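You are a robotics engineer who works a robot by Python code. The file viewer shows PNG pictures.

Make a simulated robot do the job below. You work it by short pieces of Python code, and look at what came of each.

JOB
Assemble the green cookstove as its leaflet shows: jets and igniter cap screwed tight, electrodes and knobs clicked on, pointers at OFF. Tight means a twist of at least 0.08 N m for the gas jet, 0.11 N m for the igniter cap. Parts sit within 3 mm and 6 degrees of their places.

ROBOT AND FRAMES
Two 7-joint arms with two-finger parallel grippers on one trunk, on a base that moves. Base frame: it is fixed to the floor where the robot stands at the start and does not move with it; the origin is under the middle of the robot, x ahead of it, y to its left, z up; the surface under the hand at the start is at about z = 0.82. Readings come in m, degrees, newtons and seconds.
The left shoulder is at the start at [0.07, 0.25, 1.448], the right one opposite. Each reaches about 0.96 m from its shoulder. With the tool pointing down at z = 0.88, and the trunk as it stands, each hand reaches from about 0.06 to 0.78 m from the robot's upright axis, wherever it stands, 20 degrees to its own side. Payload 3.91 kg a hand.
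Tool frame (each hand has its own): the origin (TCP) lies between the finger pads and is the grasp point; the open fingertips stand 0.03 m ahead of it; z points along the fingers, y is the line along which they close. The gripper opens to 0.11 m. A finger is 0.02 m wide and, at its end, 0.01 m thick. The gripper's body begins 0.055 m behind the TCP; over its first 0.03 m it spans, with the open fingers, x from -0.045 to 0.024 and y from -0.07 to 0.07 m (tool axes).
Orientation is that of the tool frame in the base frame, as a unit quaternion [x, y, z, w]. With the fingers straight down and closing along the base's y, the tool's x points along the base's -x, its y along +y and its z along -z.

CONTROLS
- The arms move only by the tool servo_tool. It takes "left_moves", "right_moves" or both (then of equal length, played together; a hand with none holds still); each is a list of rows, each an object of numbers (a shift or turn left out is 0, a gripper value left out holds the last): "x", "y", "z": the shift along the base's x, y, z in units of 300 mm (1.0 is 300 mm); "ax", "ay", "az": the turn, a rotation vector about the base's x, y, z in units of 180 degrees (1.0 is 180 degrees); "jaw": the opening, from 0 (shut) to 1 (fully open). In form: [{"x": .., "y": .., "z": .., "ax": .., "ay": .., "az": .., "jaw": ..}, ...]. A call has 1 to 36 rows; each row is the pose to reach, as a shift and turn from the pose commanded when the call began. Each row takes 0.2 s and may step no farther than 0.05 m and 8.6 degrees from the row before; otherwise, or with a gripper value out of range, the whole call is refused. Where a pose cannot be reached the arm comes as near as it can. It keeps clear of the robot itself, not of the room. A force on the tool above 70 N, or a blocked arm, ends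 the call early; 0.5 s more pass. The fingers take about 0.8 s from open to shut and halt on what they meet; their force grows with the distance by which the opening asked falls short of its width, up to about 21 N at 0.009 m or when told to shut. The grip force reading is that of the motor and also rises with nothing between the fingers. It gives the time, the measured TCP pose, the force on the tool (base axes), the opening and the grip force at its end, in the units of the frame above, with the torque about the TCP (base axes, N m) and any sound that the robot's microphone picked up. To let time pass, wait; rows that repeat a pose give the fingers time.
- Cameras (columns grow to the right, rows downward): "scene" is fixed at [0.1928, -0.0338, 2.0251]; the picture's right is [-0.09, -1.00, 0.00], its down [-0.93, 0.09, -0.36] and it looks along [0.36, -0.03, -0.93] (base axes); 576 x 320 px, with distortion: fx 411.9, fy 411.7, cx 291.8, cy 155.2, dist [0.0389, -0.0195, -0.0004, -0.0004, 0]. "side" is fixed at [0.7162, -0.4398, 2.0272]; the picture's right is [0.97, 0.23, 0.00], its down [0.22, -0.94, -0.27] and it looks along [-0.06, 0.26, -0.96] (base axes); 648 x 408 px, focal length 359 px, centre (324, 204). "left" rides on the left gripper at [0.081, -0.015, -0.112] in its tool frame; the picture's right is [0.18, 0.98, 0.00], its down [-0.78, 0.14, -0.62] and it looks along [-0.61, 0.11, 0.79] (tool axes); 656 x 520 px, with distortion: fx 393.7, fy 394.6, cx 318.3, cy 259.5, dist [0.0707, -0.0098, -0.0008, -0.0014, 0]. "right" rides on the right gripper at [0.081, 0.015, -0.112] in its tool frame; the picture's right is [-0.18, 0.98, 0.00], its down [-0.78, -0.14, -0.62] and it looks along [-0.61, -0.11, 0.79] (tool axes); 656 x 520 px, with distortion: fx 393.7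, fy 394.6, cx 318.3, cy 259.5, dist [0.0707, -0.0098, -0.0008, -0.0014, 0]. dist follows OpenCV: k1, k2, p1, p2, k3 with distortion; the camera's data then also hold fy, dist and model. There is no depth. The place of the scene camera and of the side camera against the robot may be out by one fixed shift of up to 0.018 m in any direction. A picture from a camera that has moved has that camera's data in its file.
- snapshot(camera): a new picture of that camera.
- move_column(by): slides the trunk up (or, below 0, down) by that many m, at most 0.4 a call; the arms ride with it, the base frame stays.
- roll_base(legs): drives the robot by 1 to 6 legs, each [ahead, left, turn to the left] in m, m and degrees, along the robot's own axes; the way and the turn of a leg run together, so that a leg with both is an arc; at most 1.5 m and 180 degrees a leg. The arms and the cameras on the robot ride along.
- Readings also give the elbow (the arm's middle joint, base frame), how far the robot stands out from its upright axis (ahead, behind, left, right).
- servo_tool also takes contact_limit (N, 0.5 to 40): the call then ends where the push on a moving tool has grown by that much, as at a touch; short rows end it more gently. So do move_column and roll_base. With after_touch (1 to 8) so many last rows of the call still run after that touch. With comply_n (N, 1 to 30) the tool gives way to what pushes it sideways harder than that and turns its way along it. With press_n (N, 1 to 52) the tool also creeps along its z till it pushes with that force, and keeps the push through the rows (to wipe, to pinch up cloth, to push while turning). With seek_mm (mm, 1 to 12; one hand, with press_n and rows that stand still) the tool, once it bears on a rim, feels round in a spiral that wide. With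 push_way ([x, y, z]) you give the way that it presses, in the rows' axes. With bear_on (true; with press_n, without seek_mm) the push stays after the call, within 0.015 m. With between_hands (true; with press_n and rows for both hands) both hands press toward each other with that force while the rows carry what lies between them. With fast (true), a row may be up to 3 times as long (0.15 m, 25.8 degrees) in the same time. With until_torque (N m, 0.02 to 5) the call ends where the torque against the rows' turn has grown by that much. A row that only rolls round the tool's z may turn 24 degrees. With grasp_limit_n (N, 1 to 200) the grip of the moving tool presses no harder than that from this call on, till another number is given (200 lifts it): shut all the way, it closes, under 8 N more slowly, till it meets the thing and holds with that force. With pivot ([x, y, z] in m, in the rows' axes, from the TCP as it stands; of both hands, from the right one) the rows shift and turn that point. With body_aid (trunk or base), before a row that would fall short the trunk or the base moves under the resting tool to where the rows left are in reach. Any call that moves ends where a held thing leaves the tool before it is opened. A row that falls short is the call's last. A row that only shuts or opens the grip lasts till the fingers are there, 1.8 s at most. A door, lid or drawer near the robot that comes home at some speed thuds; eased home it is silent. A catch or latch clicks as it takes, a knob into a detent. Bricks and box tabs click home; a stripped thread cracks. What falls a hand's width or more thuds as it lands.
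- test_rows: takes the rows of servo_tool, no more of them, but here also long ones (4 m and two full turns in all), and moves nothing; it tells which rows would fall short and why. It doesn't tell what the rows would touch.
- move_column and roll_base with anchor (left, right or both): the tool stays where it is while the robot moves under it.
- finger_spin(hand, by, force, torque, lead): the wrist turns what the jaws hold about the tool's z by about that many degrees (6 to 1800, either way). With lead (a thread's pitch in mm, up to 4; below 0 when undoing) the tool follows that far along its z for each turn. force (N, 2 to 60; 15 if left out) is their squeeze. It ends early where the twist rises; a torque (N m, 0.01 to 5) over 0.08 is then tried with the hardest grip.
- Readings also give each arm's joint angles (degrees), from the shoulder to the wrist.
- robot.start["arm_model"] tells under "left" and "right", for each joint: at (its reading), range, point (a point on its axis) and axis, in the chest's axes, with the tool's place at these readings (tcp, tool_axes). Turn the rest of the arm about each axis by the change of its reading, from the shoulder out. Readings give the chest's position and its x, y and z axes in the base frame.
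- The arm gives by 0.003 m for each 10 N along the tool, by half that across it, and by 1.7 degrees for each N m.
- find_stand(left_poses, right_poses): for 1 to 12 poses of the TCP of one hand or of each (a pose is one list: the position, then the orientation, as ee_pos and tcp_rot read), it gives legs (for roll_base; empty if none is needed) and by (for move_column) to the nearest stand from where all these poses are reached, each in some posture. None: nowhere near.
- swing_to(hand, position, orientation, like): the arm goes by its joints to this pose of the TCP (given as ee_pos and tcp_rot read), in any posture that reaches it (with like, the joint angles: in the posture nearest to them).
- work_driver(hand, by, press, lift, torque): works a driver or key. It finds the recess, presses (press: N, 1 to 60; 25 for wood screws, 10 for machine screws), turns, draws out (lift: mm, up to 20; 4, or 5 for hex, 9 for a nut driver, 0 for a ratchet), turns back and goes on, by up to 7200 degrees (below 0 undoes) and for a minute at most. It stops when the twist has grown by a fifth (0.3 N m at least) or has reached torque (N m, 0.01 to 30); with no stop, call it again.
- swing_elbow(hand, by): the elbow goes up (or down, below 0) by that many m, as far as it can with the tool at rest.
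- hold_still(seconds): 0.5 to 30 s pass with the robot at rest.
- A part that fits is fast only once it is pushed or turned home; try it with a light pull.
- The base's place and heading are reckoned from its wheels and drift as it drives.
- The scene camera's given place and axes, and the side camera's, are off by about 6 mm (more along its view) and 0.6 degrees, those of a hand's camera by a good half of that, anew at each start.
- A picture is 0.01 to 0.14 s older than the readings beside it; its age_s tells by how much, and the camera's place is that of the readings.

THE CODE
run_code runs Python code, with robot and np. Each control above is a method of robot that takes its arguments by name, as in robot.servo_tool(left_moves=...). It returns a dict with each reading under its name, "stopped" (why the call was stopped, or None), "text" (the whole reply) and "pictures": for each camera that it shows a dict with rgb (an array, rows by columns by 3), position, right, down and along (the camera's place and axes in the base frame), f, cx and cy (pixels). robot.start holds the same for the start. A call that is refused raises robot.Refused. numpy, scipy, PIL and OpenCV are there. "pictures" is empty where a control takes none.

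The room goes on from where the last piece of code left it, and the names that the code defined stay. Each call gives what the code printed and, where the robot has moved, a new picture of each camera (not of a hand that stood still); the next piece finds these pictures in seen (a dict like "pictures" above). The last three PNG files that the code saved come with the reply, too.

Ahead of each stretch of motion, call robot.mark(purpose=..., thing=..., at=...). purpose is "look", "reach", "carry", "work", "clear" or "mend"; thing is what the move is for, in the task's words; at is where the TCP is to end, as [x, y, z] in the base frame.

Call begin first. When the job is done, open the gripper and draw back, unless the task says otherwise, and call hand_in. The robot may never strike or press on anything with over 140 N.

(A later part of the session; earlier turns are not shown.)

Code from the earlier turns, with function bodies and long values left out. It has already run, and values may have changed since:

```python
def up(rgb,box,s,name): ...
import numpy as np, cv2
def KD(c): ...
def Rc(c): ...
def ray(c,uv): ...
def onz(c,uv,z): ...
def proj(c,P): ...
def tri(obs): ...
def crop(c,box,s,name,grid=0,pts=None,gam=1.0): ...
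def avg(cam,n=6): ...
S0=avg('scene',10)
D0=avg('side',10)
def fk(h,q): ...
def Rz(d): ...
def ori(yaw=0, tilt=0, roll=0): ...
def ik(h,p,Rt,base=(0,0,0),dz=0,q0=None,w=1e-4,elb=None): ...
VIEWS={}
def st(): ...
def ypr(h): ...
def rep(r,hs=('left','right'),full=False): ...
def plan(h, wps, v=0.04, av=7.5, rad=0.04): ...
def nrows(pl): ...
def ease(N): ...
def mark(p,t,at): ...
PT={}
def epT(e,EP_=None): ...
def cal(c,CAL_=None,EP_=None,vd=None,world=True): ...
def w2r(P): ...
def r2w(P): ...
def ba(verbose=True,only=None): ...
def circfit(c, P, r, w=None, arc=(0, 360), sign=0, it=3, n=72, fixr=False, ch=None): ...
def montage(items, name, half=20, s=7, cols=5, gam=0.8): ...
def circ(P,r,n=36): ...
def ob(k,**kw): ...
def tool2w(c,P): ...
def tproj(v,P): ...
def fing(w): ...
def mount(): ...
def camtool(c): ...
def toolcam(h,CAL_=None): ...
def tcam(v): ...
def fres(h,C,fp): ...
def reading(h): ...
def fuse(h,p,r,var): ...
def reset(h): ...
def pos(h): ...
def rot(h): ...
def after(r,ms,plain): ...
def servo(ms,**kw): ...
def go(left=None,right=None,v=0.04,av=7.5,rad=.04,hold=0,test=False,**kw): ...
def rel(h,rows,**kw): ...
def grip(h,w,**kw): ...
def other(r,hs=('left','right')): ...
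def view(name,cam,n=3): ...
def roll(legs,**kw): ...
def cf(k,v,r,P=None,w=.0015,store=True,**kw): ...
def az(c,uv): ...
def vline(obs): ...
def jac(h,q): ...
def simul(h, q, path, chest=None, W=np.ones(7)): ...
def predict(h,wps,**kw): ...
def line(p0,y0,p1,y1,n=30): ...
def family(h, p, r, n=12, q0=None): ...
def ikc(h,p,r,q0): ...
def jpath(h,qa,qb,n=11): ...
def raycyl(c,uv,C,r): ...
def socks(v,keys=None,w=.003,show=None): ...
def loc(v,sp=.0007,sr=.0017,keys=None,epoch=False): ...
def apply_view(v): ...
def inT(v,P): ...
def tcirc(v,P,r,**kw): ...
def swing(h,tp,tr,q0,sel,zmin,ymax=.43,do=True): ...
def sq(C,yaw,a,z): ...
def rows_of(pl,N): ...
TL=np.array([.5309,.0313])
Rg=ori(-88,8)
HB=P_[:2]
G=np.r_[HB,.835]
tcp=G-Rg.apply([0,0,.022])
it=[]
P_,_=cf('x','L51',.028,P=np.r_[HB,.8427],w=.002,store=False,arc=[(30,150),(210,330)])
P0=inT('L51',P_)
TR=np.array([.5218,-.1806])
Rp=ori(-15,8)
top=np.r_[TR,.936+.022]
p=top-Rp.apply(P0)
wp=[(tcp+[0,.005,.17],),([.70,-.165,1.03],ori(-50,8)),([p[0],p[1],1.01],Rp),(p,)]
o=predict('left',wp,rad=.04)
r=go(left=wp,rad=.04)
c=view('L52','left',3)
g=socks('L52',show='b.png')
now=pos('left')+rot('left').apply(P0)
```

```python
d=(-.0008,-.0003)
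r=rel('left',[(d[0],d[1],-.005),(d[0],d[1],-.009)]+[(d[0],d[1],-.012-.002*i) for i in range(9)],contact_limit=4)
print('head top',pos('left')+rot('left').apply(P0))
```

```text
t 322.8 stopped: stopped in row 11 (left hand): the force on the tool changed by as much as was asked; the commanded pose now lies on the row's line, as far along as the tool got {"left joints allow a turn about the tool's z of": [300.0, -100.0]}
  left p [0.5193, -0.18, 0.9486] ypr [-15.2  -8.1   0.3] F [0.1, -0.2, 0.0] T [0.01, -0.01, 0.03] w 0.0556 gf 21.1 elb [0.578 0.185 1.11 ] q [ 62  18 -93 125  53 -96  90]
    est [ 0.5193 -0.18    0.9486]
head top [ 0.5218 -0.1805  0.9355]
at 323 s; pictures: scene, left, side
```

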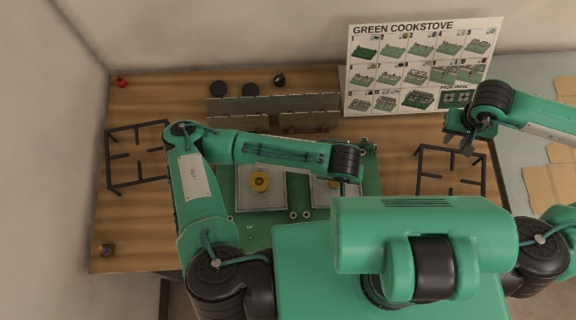

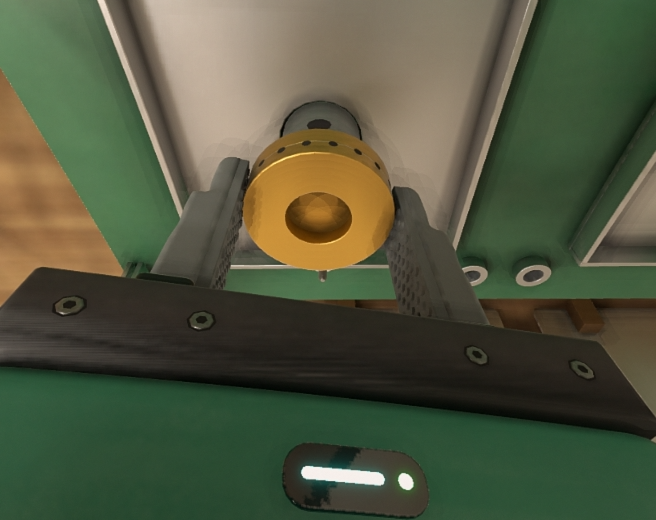

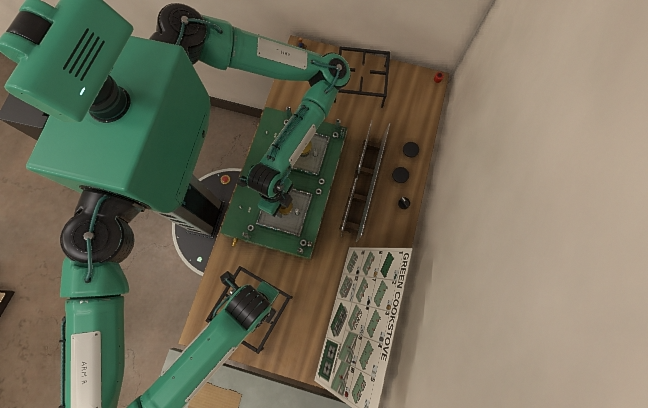

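```python
mark('clear','burner head',[.519,-.18,1.0])
grip('left',.076)
CB=PT['bcapB'][:2]
wp=[([.519,-.18,1.005],),([.72,-.05,1.03],ori(-55)),([CB[0],CB[1],1.02],ori(-90)),([CB[0],CB[1],.91],)]
o=predict('left',wp+[([CB[0],CB[1],.855],)],rad=.04)
mark('reach','burner cap',[CB[0],CB[1],.855])
r=go(left=wp,rad=.04)
c=view('L53','left',4)
it=[]; P_,_=cf('bcapB','L53',.029,P=np.r_[CB,.831],w=.004,sign=1,arc=(-190,10)); 
crop(c,(220,80,420,260),6,'a.png',grid=10,gam=.55,pts=it[0][3])
```

```text
t 324.3 stopped: None {"left joints allow a turn about the tool's z of": [300.0, -100.0]}
  left p [0.5186, -0.1798, 0.9495] ypr [-15.2  -8.    0.3] F [0.4, -0.4, -1.1] T [-0.02, -0.02, 0.0] w 0.0763 gf 0.1 elb [0.578 0.185 1.11 ] q [ 62  18 -93 125  53 -96  90]
    {'left_mean force': [-0.06, 0.09, -0.2]}
    est [ 0.5189 -0.1799  0.9491]
pred q [ 68.  26. -89.  60.  77. -73. -54.] elbow [0.578 0.237 1.16 ] max y 0.292 min z 1.114 err 0.0000
t 328.7 stopped: None {"left joints allow a turn about the tool's z of": [120.0, -230.0]}
  left p [0.8732, 0.046, 0.909] ypr [-90.1  -0.2   0. ] F [-0.3, -0.2, 0.3] T [0.01, -0.01, 0.03] w 0.0763 gf 0.1 elb [0.578 0.26  1.18 ] q [ 72  29 -87  67  78 -78 -51]
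    est [0.8732 0.046  0.9091]
   view L53 cam-derived [0.8744 0.0464 0.9085] est [0.8738 0.0462 0.9088]
bcapB L53 [0.8747 0.0451 0.831 ] r 0.02912 e 0.00005 [319.2192 150.1222]
at 329 s; pictures: scene, left, side, a.png
```

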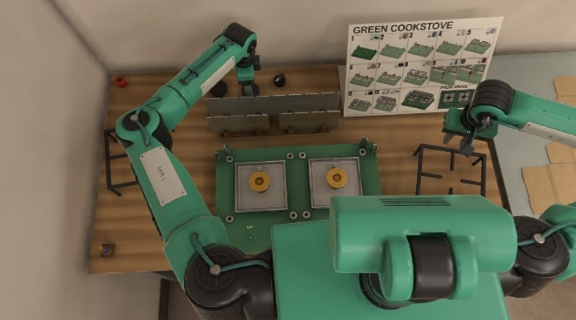

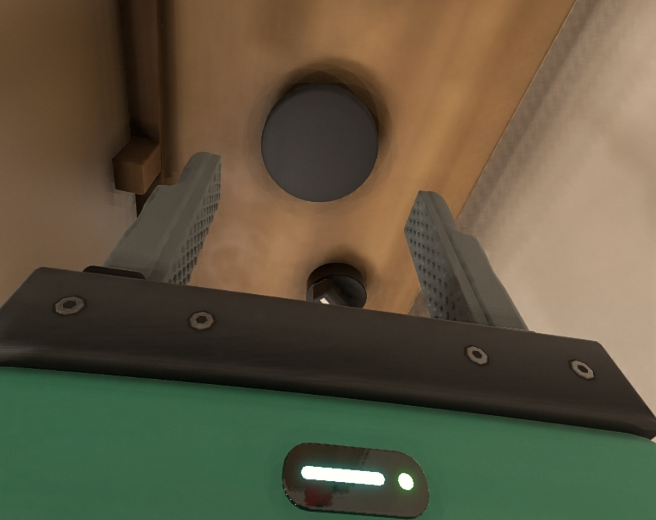

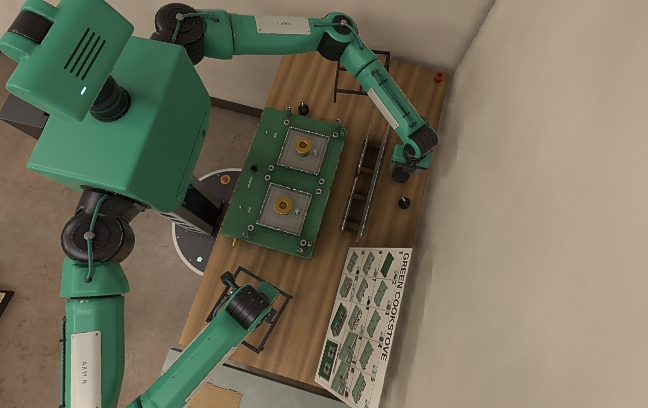

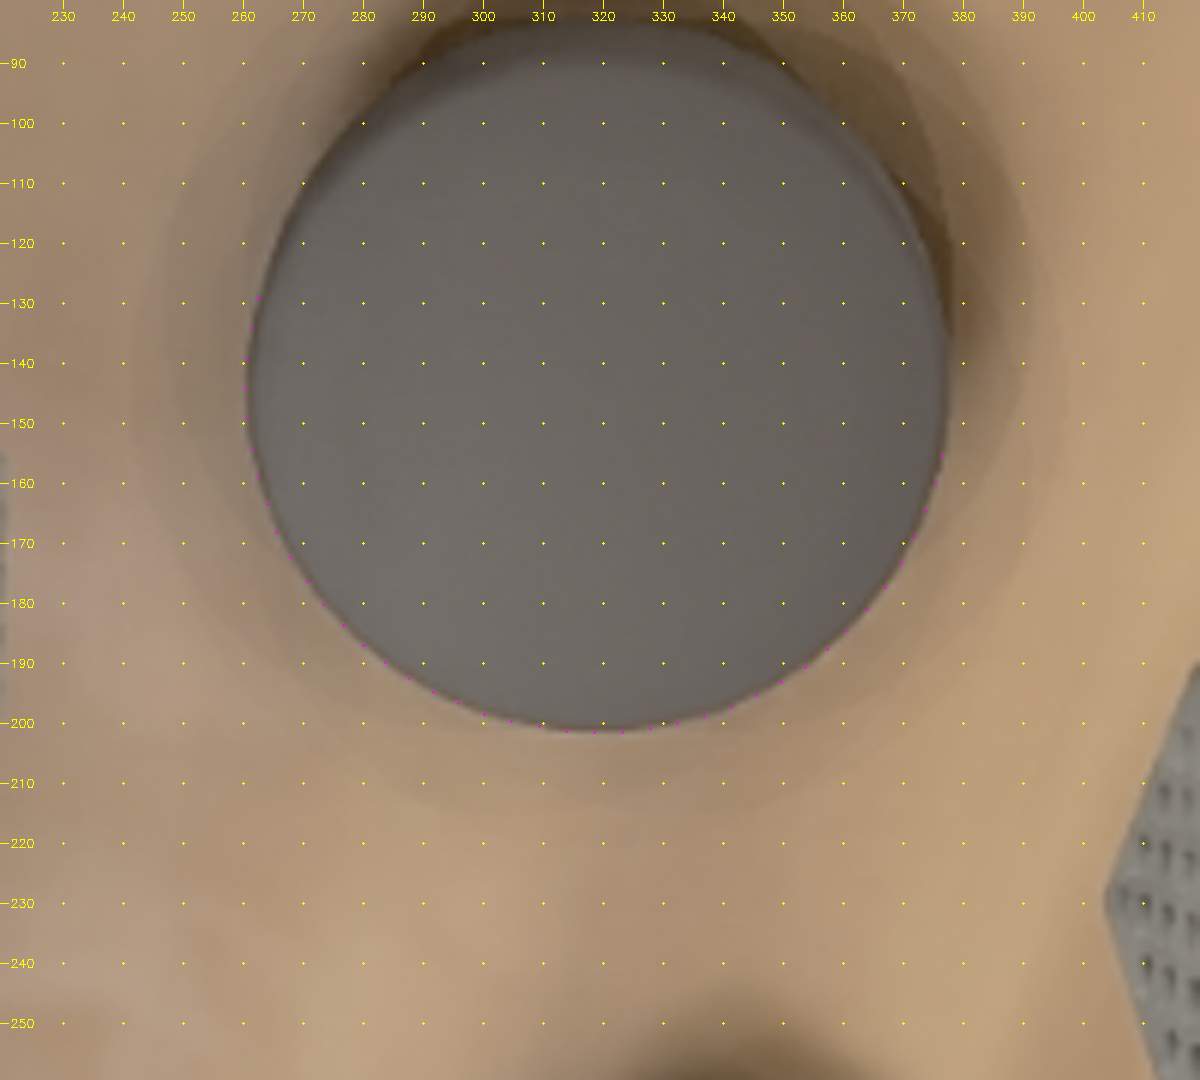

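```python
it=[]
cf('bcapB','L1',.029,P=PT['bcapB'],w=.003,sign=1,arc=(-100,-20),store=False,fixr=True)
cf('bcapA','L25',.029,P=PT['bcapA'],w=.003,sign=1,arc=(-110,20),fixr=True)
ba(False,only=['bcapA','bcapB'])
for z in(.831,.832,.833,.834):
    P_,r_=cf('bcapB','L53',.029,P=np.r_[CB,z],w=.004,sign=1,arc=(-190,10),store=False)
    print(raycyl(cal('L53'),(318,90.7),P_,r_),raycyl(cal('L53'),(318,83),P_,r_))
crop(VIEWS['L53'],(270,60,370,120),10,'a.png',grid=5,gam=.5); crop(VIEWS['L25'],(130,130,270,250),8,'b.png',grid=10,gam=.5)
```

```text
bcapB L1 [0.8748 0.0453 0.8309] r 0.02900 e 0.00015 [173.4365 135.8339]
bcapA L25 [0.8939 0.1491 0.8315] r 0.02900 e 0.00010 [205.0052 202.1711]
bcapA [0.8926 0.1489 0.8329] [1.2 0.5 2.2] {}
bcapB [0.8742 0.0451 0.8307] [0.7 0.6 1.6] {}
bcapB L53 [0.8742 0.0452 0.831 ] r 0.02910 e 0.00007 [319.1971 150.151 ]
(np.float64(101.8), np.float64(0.8361)) (np.float64(101.7), np.float64(0.824))
bcapB L53 [0.8741 0.0456 0.832 ] r 0.02895 e 0.00005 [319.1927 150.1563]
(np.float64(101.8), np.float64(0.837)) (np.float64(101.7), np.float64(0.825))
bcapB L53 [0.8741 0.046  0.833 ] r 0.02880 e 0.00004 [319.1899 150.1484]
(np.float64(101.8), np.float64(0.838)) (np.float64(101.7), np.float64(0.8261))
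bcapB L53 [0.874  0.0465 0.834 ] r 0.02864 e 0.00007 [319.1992 150.1597]
(np.float64(101.8), np.float64(0.839)) (np.float64(101.7), np.float64(0.8271))
at 329 s; pictures: a.png, b.png
```

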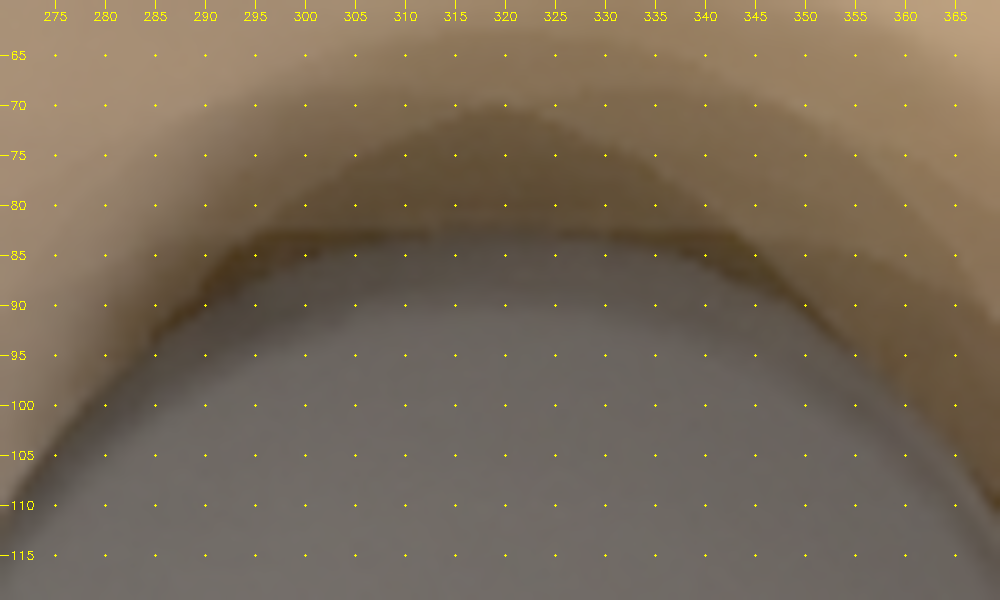

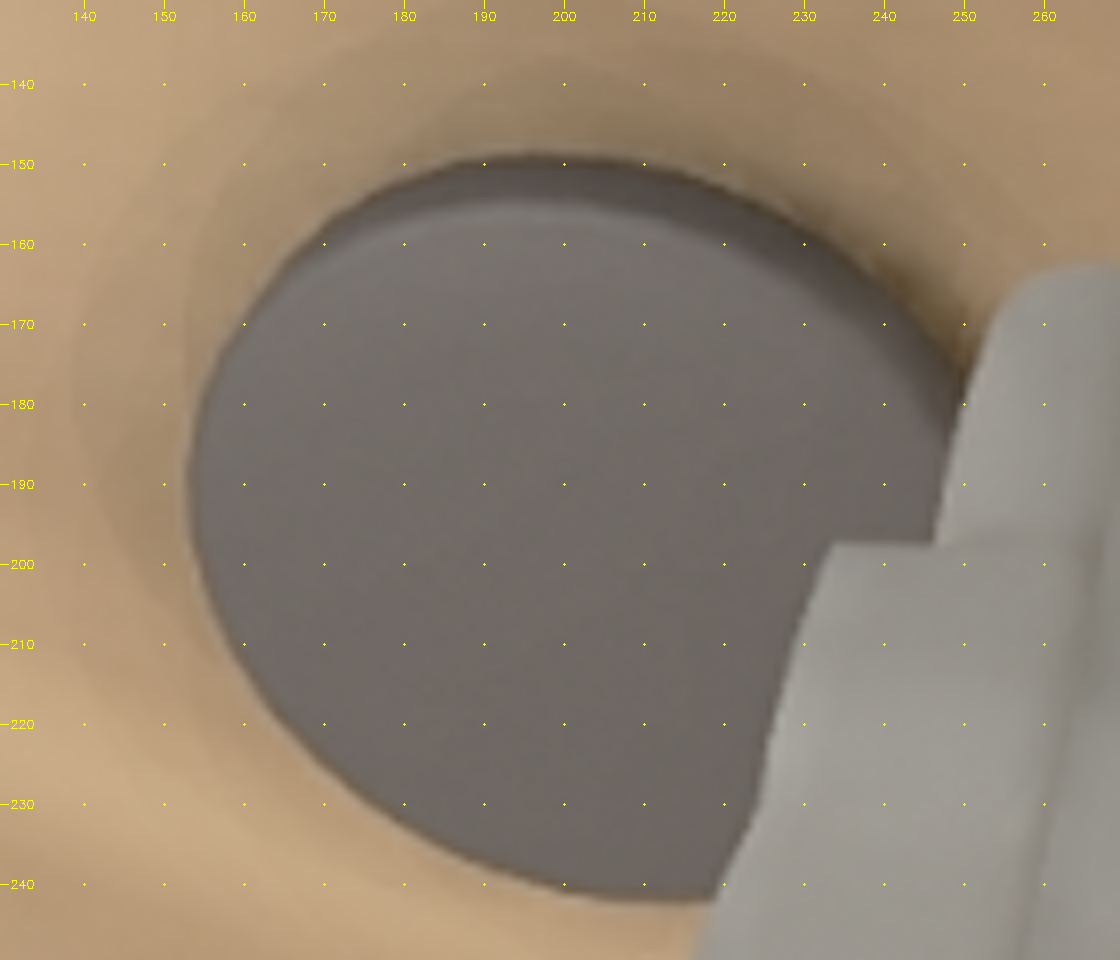

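```python
CB=np.array([.8742,.0454])
r=go(left=[([CB[0],CB[1],.8548],ori(-90))],v=.018); assert np.linalg.norm(r['left_force'])<3
grip('left',0)
c=view('L54','left',3); P0,_,E=tcirc('L54',[0,0,pos('left')[2]-.8315],.029,w=.002,sign=1,arc=(110,250),fixr=True)
TR=np.array([.5216,-.1805]); Rp=ori(-60); p=np.r_[TR-Rp.apply(P0)[:2],.985]
wp=[([CB[0],CB[1],1.025],),([.68,-.085,1.03],ori(-72)),([p[0],p[1],1.015],Rp),(p,)]
o=predict('left',wp,rad=.04); assert o[:,8].max()<.42
mark('carry','burner cap',[p[0],p[1],.966])
r=go(left=wp,rad=.04)
c=view('L55','left',3); g=socks('L55',show='b.png'); print(g)
if g: loc('L55')
P1,_,E=tcirc('L55',P0,.029,w=.002,arc=(110,250),fixr=True)
it=[]; Hh,_=cf('x','L55',.028,P=np.r_[TR,.936],w=.002,store=False,arc=(60,180),fixr=True)
print('cap',pos('left')+rot('left').apply(P1))
crop(c,(200,60,440,300),4.5,'a.png',grid=10,pts=np.r_[E,it[0][3]])
```

```text
t 330.1 stopped: None {"left joints allow a turn about the tool's z of": [120.0, -230.0]}
  left p [0.8738, 0.045, 0.8554] ypr [-90.   -0.1   0. ] F [-0.1, -0.1, 0.3] T [0.03, -0.02, -0.04] w 0.0763 gf 0.0 elb [0.574 0.242 1.154] q [ 67  26 -88  62  76 -74 -53]
    est [0.874  0.0452 0.855 ]
t 331.1 stopped: None {"left joints allow a turn about the tool's z of": [120.0, -230.0]}
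  left p [0.8741, 0.0446, 0.8553] ypr [-90.   -0.1  -0.1] F [0.4, 0.4, 0.0] T [0.03, -0.02, 0.0] w 0.057 gf 21.1 elb [0.576 0.242 1.158] q [ 67  26 -88  61  76 -74 -53]
    {'left_mean force': [-0.31, 0.24, -0.01]}
    est [0.8741 0.045  0.8551]
   view L54 cam-derived [0.8746 0.0449 0.8556] est [0.8742 0.045  0.8552]
in tool [0.0002 0.0002 0.0237] r 0.02900 e 0.00004
pred q [ 68.  18. -91. 123.  68. -95.  45.] elbow [0.597 0.181 1.151] max y 0.288 min z 1.151 err 0.0000
t 335.0 stopped: None {"left joints allow a turn about the tool's z of": [220.0, -130.0]}
  left p [0.5206, -0.1815, 0.9848] ypr [-60.1  -0.2   0.3] F [-0.2, 0.3, -1.4] T [0.0, -0.01, -0.01] w 0.057 gf 20.9 elb [0.599 0.181 1.153] q [ 69  17 -92 123  68 -95  46]
    est [ 0.5207 -0.1814  0.9848]
   view L55 cam-derived [ 0.521  -0.1814  0.9832] est [ 0.5208 -0.1814  0.984 ]
['sFR', 'sBM1']
loc L55 ['sFR', 'sBM1'] res 0.3 d [ 0.5 -0.2  0.5] [-0.02  0.    0.08]
in tool [0.0002 0.0002 0.0237] r 0.02900 e 0.00006
x L55 [ 0.5213 -0.1806  0.936 ] r 0.02800 e 0.00010 [319.0652 172.7897]
cap [ 0.5215 -0.1814  0.9608]
at 335 s; pictures: scene, left, side, b.png, a.png
```

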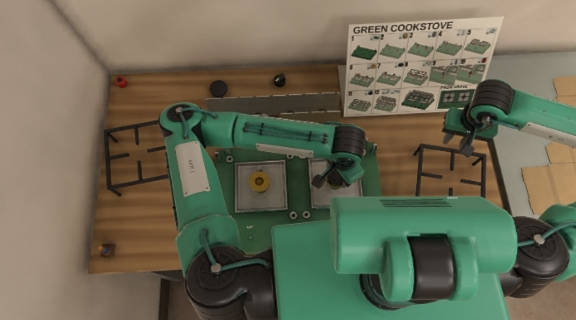

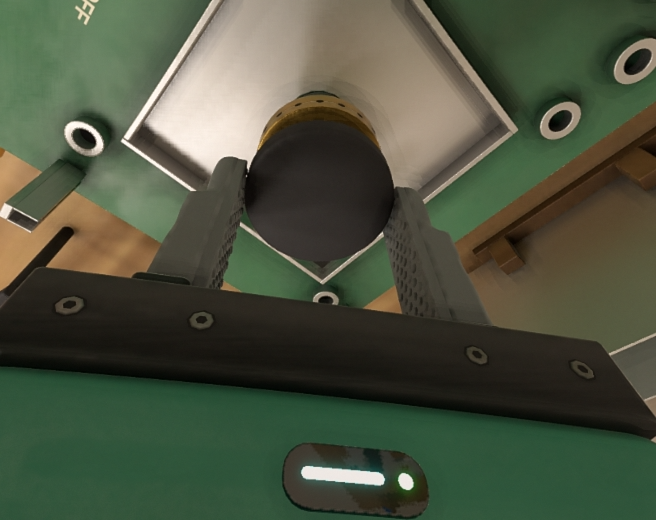

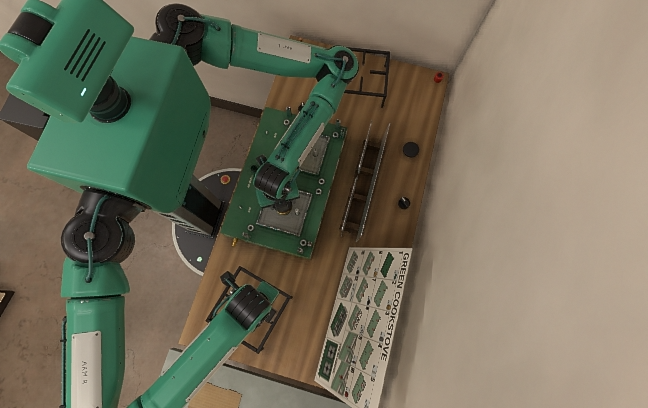

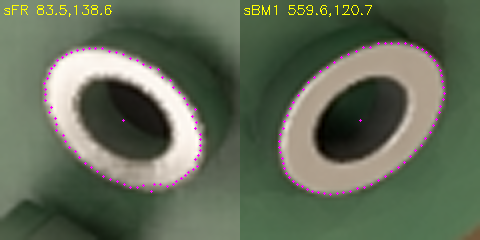

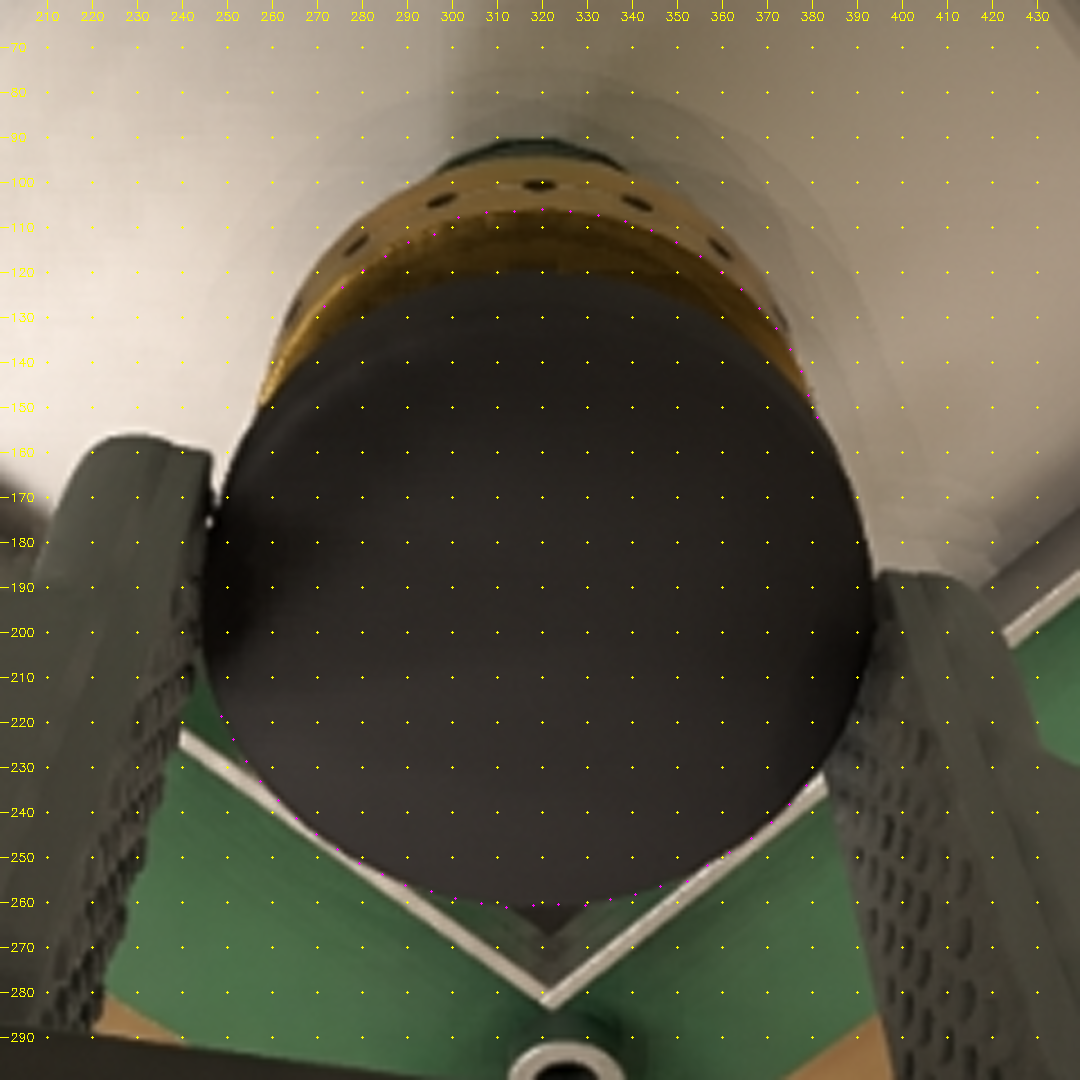

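```python
d=(-.0002,.0002)
r=rel('left',[(d[0],d[1],-.005),(d[0],d[1],-.009)]+[(d[0],d[1],-.011-.0018*i) for i in range(8)],contact_limit=4)
print('cap top',pos('left')+rot('left').apply(P1))
```

```text
t 337.5 stopped: stopped in row 10 (left hand): the force on the tool changed by as much as was asked; the commanded pose now lies on the row's line, as far along as the tool got {"left joints allow a turn about the tool's z of": [220.0, -140.0]}
  left p [0.5213, -0.1808, 0.9658] ypr [-60.3   0.1   0.2] F [-0.8, -0.6, -1.1] T [0.0, 0.0, -0.03] w 0.057 gf 20.7 elb [0.592 0.183 1.146] q [ 67  17 -93 122  66 -93  45]
    est [ 0.5213 -0.1808  0.9658]
cap top [ 0.5214 -0.1804  0.9421]
at 337 s; pictures: scene, left, side
```

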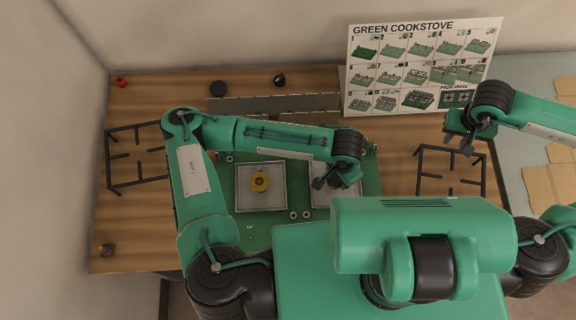

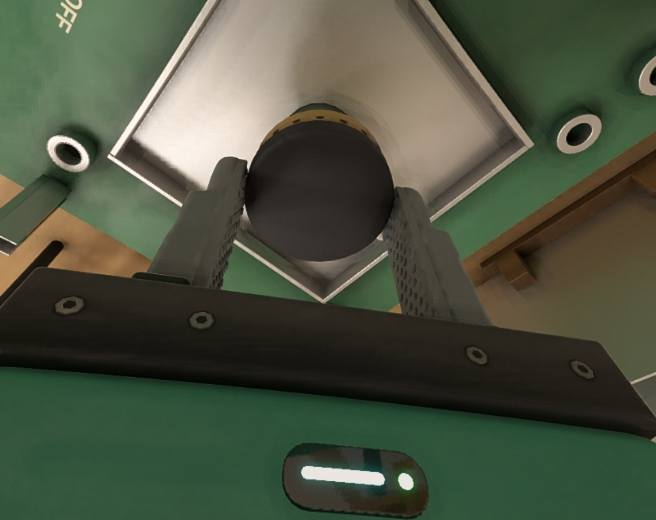

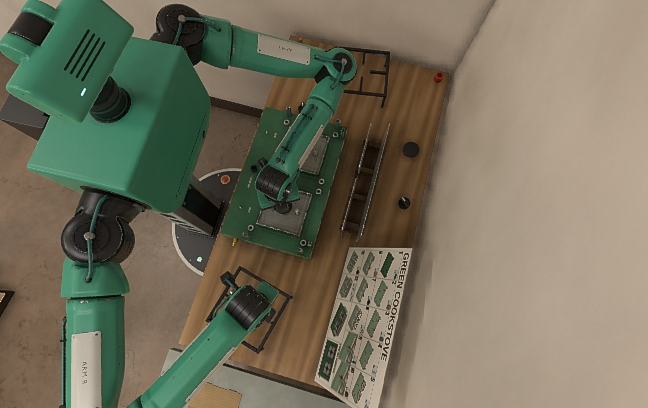

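```python
mark('clear','burner cap',[.5213,-.1808,1.02])
grip('left',.076)
CA=np.array([.8935,.149])
wp=[([.5213,-.1808,1.02],),([CA[0],CA[1],1.035],ori(-75)),([CA[0],CA[1],.905],)]
o=predict('left',wp+[([CA[0],CA[1],.855],)],rad=.05)
mark('reach','burner cap',[CA[0],CA[1],.855])
r=go(left=wp,rad=.05)
c=view('L56','left',3)
it=[]; P_,_=cf('bcapA','L56',.029,P=np.r_[CA,.8315],w=.004,sign=1,arc=(-175,25)); 
crop(c,(220,60,420,240),5,'a.png',grid=10,gam=.55,pts=it[0][3])
```

```text
t 338.2 stopped: None {"left joints allow a turn about the tool's z of": [220.0, -140.0]}
  left p [0.5214, -0.1806, 0.9661] ypr [-59.9   0.1   0.2] F [-0.1, 0.2, 0.4] T [0.01, -0.02, 0.0] w 0.0757 gf 0.1 elb [0.593 0.183 1.146] q [ 67  17 -93 122  66 -94  45]
    {'left_mean force': [-0.08, 0.17, 0.01]}
    est [ 0.5214 -0.1807  0.966 ]
pred q [ 67.  31. -86.  54.  79. -72. -52.] elbow [0.563 0.27  1.161] max y 0.332 min z 1.145 err 0.0000
t 342.2 stopped: None {"left joints allow a turn about the tool's z of": [120.0, -220.0]}
  left p [0.8937, 0.1487, 0.9065] ypr [-74.9  -0.   -0.2] F [0.4, 0.2, -1.3] T [0.01, -0.01, -0.03] w 0.0757 gf 0.1 elb [0.559 0.292 1.182] q [ 71  34 -84  60  79 -78 -49]
    est [0.8937 0.1487 0.9064]
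   view L56 cam-derived [0.8941 0.1482 0.9073] est [0.8939 0.1485 0.9068]
bcapA L56 [0.8923 0.1478 0.8315] r 0.02917 e 0.00007 [315.2281 149.928 ]
at 342 s; pictures: scene, left, side, a.png
```

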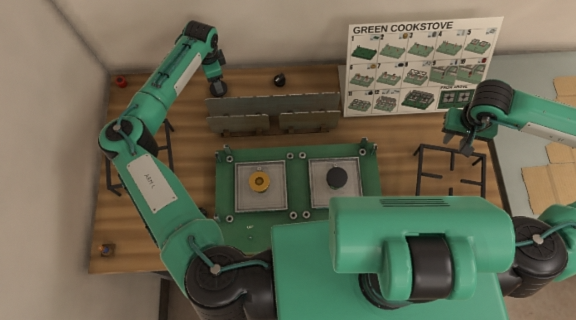

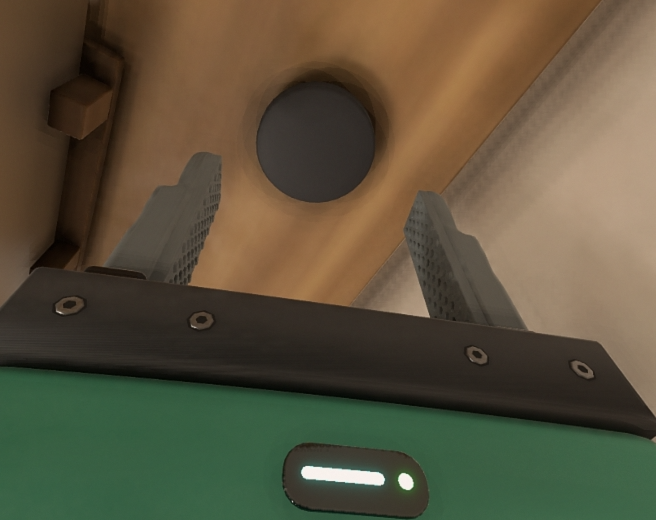

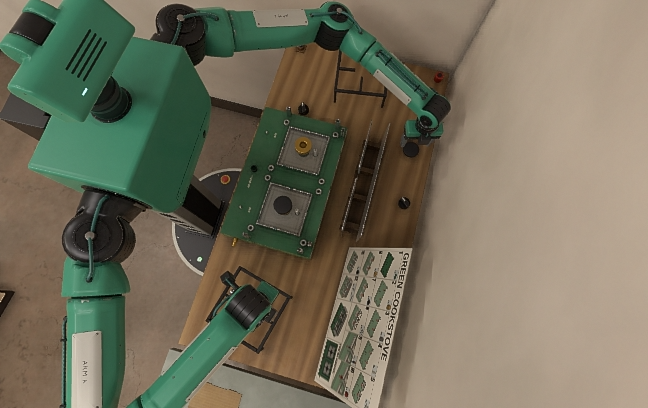

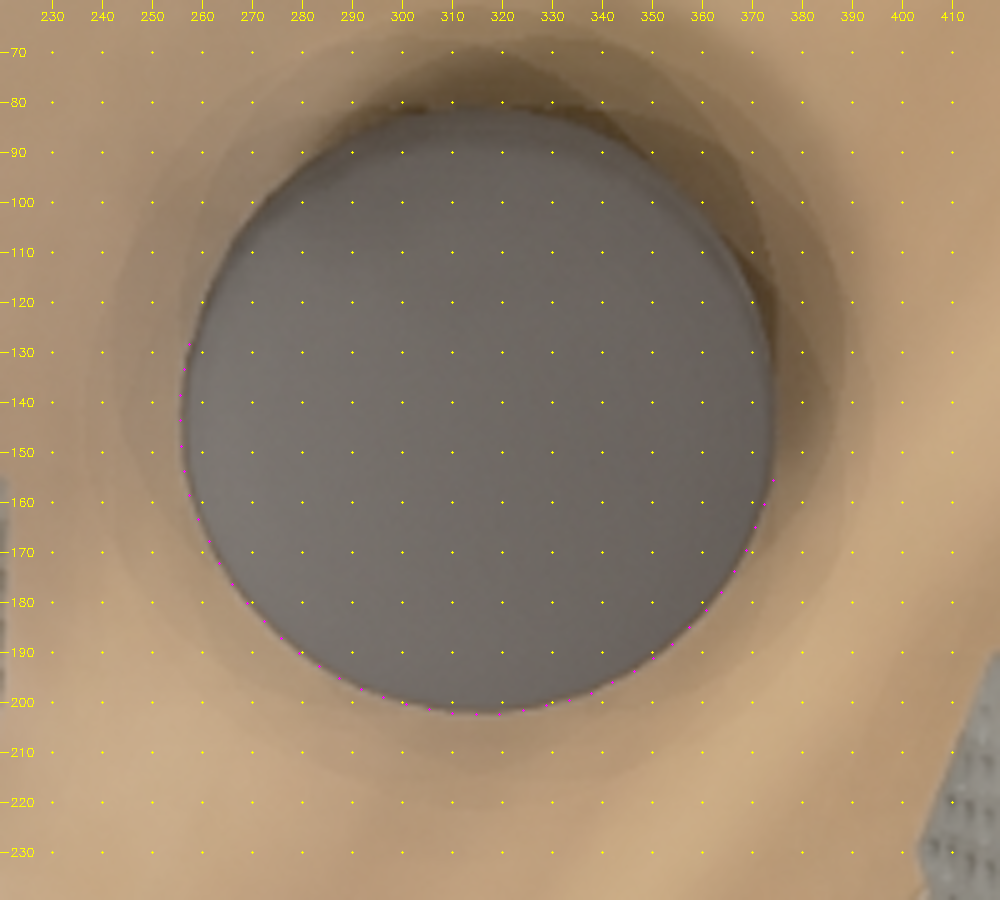

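```python
CA=np.array([.8925,.1482])
r=go(left=[([CA[0],CA[1],.8558],ori(-75))],v=.018); assert np.linalg.norm(r['left_force'])<3
grip('left',0)
c=view('L57','left',3); P0,_,E=tcirc('L57',[0,0,pos('left')[2]-.8315],.029,w=.002,sign=1,arc=(110,250),fixr=True)
TL=np.array([.5308,.0312]); Rp=ori(-60); p=np.r_[TL-Rp.apply(P0)[:2],.985]
wp=[([CA[0],CA[1],1.02],),([.68,.08,1.025],ori(-66)),([p[0],p[1],1.015],Rp),(p,)]
o=predict('left',wp,rad=.04); assert o[:,8].max()<.42
mark('carry','burner cap',[p[0],p[1],.966])
r=go(left=wp,rad=.04)
c=view('L58','left',3); g=socks('L58'); print(g)
if g: loc('L58')
P1,_,E=tcirc('L58',P0,.029,w=.002,arc=(110,250),fixr=True)
it=[]; Hh,_=cf('x','L58',.028,P=np.r_[TL,.936],w=.002,store=False,arc=(60,180),fixr=True)
print('cap',pos('left')+rot('left').apply(P1))
crop(c,(200,60,440,300),4.5,'a.png',grid=10,pts=np.r_[E,it[0][3]])
```

```text
t 343.5 stopped: None {"left joints allow a turn about the tool's z of": [120.0, -220.0]}
  left p [0.893, 0.1479, 0.8543] ypr [-75.   -0.1  -0. ] F [-0.3, 0.9, -0.1] T [-0.01, 0.03, 0.01] w 0.0757 gf 0.0 elb [0.557 0.277 1.159] q [ 67  32 -85  55  78 -72 -50]
    est [0.8927 0.1481 0.8552]
t 344.6 stopped: None {"left joints allow a turn about the tool's z of": [120.0, -220.0]}
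  left p [0.8929, 0.1482, 0.8541] ypr [-74.9  -0.1  -0.1] F [-0.5, 0.4, 0.1] T [0.01, -0.05, 0.02] w 0.0569 gf 21.1 elb [0.557 0.282 1.162] q [ 67  32 -85  55  78 -73 -51]
    {'left_mean force': [-0.23, -0.29, 0.27]}
    est [0.8928 0.1481 0.8549]
   view L57 cam-derived [0.8922 0.1489 0.8538] est [0.8926 0.1483 0.8546]
in tool [-0.0009  0.0002  0.0231] r 0.02900 e 0.00008
pred q [ 66.  55. -89. 137.  68. -88.  22.] elbow [0.464 0.396 1.197] max y 0.400 min z 1.159 err 0.0000
t 348.3 stopped: None {"left joints allow a turn about the tool's z of": [200.0, -160.0]}
  left p [0.5299, 0.0329, 0.9867] ypr [-60.2   0.    0. ] F [-0.5, 0.3, -1.5] T [0.0, -0.01, 0.01] w 0.0569 gf 21.0 elb [0.461 0.394 1.195] q [ 66  54 -88 138  68 -88  23]
    est [0.5299 0.0328 0.9865]
   view L58 cam-derived [0.5305 0.0333 0.9865] est [0.5302 0.033  0.9865]
['sFM1', 'sFM2', 'sBL']
loc L58 ['sFM1', 'sFM2', 'sBL'] res 0.2 d [-0.5 -0.6 -0.5] [-0.03  0.03 -0.01]
in tool [-0.0009  0.0002  0.0231] r 0.02900 e 0.00008
x L58 [0.5311 0.0313 0.936 ] r 0.02800 e 0.00008 [318.8176 176.7151]
cap [0.5304 0.0317 0.9629]
at 348 s; pictures: scene, left, side, a.png
```

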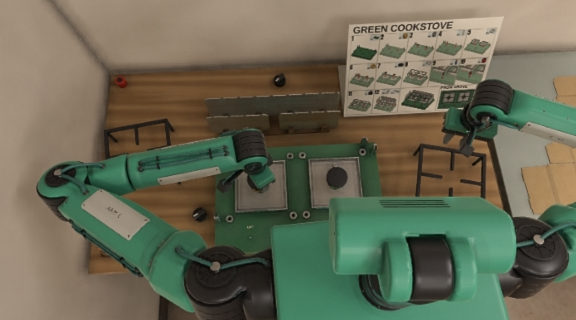

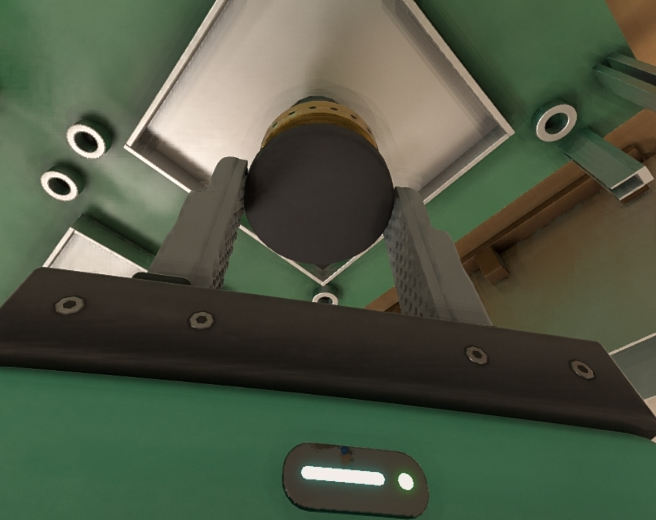

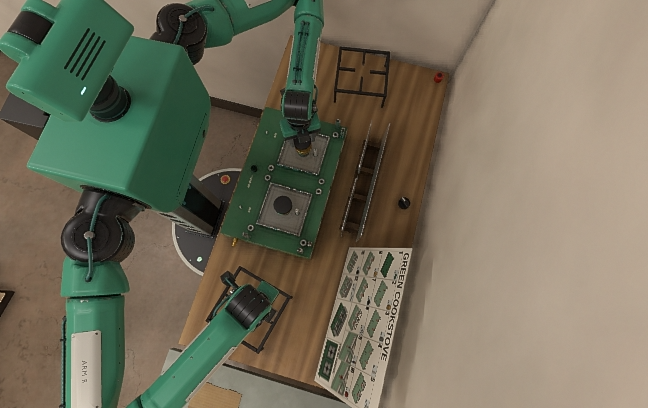

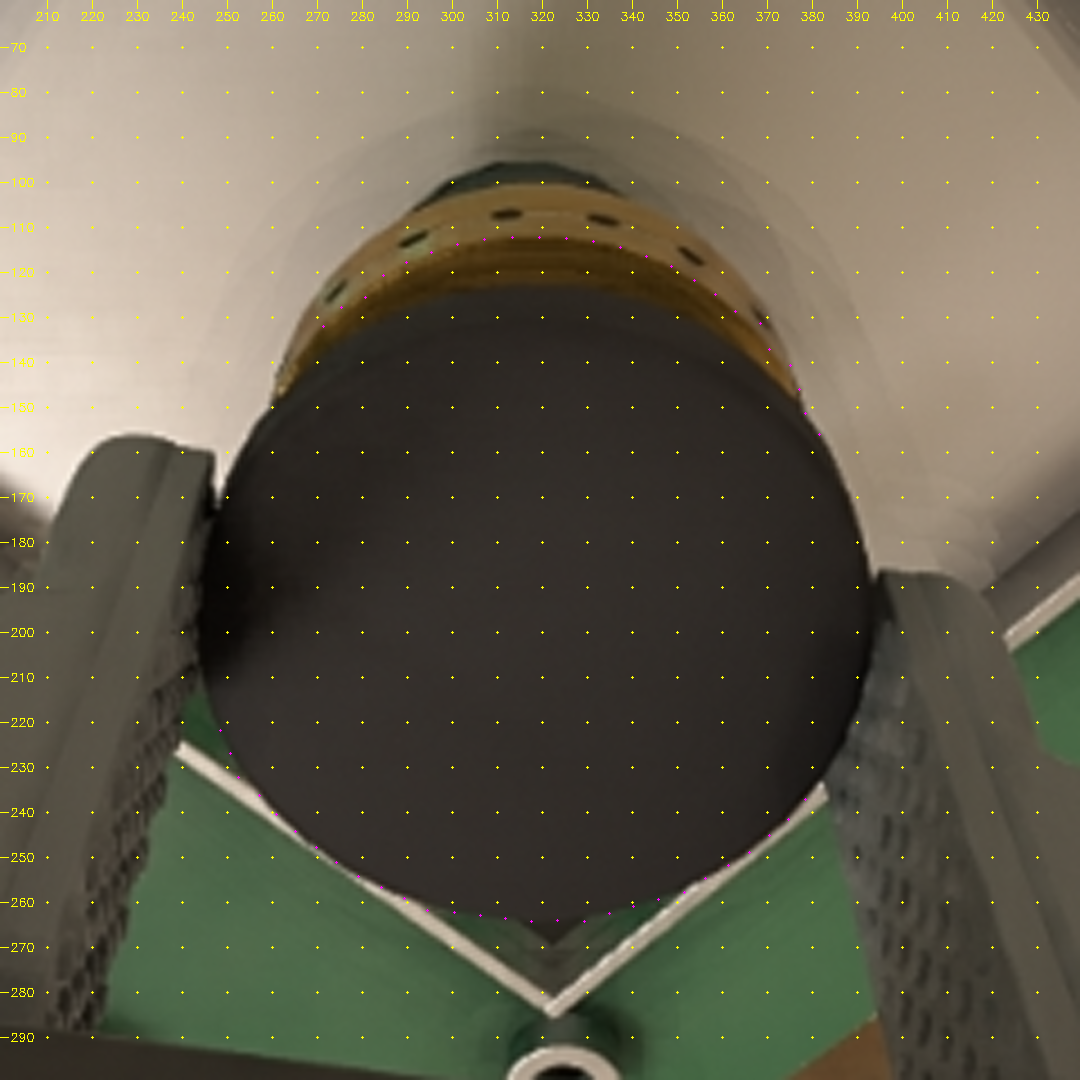

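```python
d=(.0003,-.0001)
mark('carry','burner cap',[0.53,0.0323,0.9655])
r=rel('left',[(d[0],d[1],-.005),(d[0],d[1],-.009)]+[(d[0],d[1],-.011-.0018*i) for i in range(9)],contact_limit=4)
print(pos('left'))
print(r['text'][:1200] if isinstance(r,dict) else r)
```

```text
t 350.8 stopped: stopped in row 10 (left hand): the force on the tool changed by as much as was asked; the commanded pose now lies on the row's line, as far along as the tool got {"left joints allow a turn about the tool's z of": [200.0, -160.0]}
  left p [0.5299, 0.0324, 0.9655] ypr [-60.3   0.    0. ] F [0.2, -0.5, -1.3] T [0.01, -0.02, -0.02] w 0.0569 gf 20.8 elb [0.457 0.394 1.185] q [ 64  54 -89 136  64 -87  22]
    est [0.5299 0.0324 0.9655]
[0.5299 0.0324 0.9655]
time: 350.8
left_ee_pos: [0.5299, 0.0324, 0.9655]
left_tcp_rot: [0.502, 0.865, 0.0, 0.0]
left_force: [0.2, -0.5, -1.3]
left_ft_torque: [0.01, -0.02, -0.02]
left_grip_width: 0.0569
left_grip_force: 20.8
left_joint angles: [64.0, 54.2, -89.4, 136.2, 64.4, -86.8, 22.0]
left_elbow: [0.4571, 0.3935, 1.1853]
right_ee_pos: [0.5607, -0.4795, 1.05]
right_tcp_rot: [0.173, 0.985, -0.002, -0.002]
right_force: [-0.2, -0.2, 0.4]
right_ft_torque: [-0.01, -0.02, 0.01]
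right_grip_width: 0.0304
right_grip_force: 0.0
right_joint angles: [73.8, 73.7, -82.6, 135.6, -99.0, 87.8, -98.0]
right_elbow: [0.3681, -0.7974, 1.2613]
left joints allow a turn about the tool's z of: [200.0, -160.0]
trunk travel left (down, up): [-0.73, 0.21]
robot x, y, heading: [0.1729, -0.1712, 0.5]
stands out: [0.445, 0.29, 0.631, 0.701]
chest position: [0.1715, -0.1691, 1.2947]
chest axes: [[1.0, 0.0051, -0.0029], [-0.0051, 1.0, 0.0004], [0.0029, -0.0004, 1.0]]
stopped in row 10 (left hand): the force on the tool changed by as much as was asked; the commanded pose now lies on the row's line, as far along as the tool got
at 351 s; pictures: scene, left, side
```

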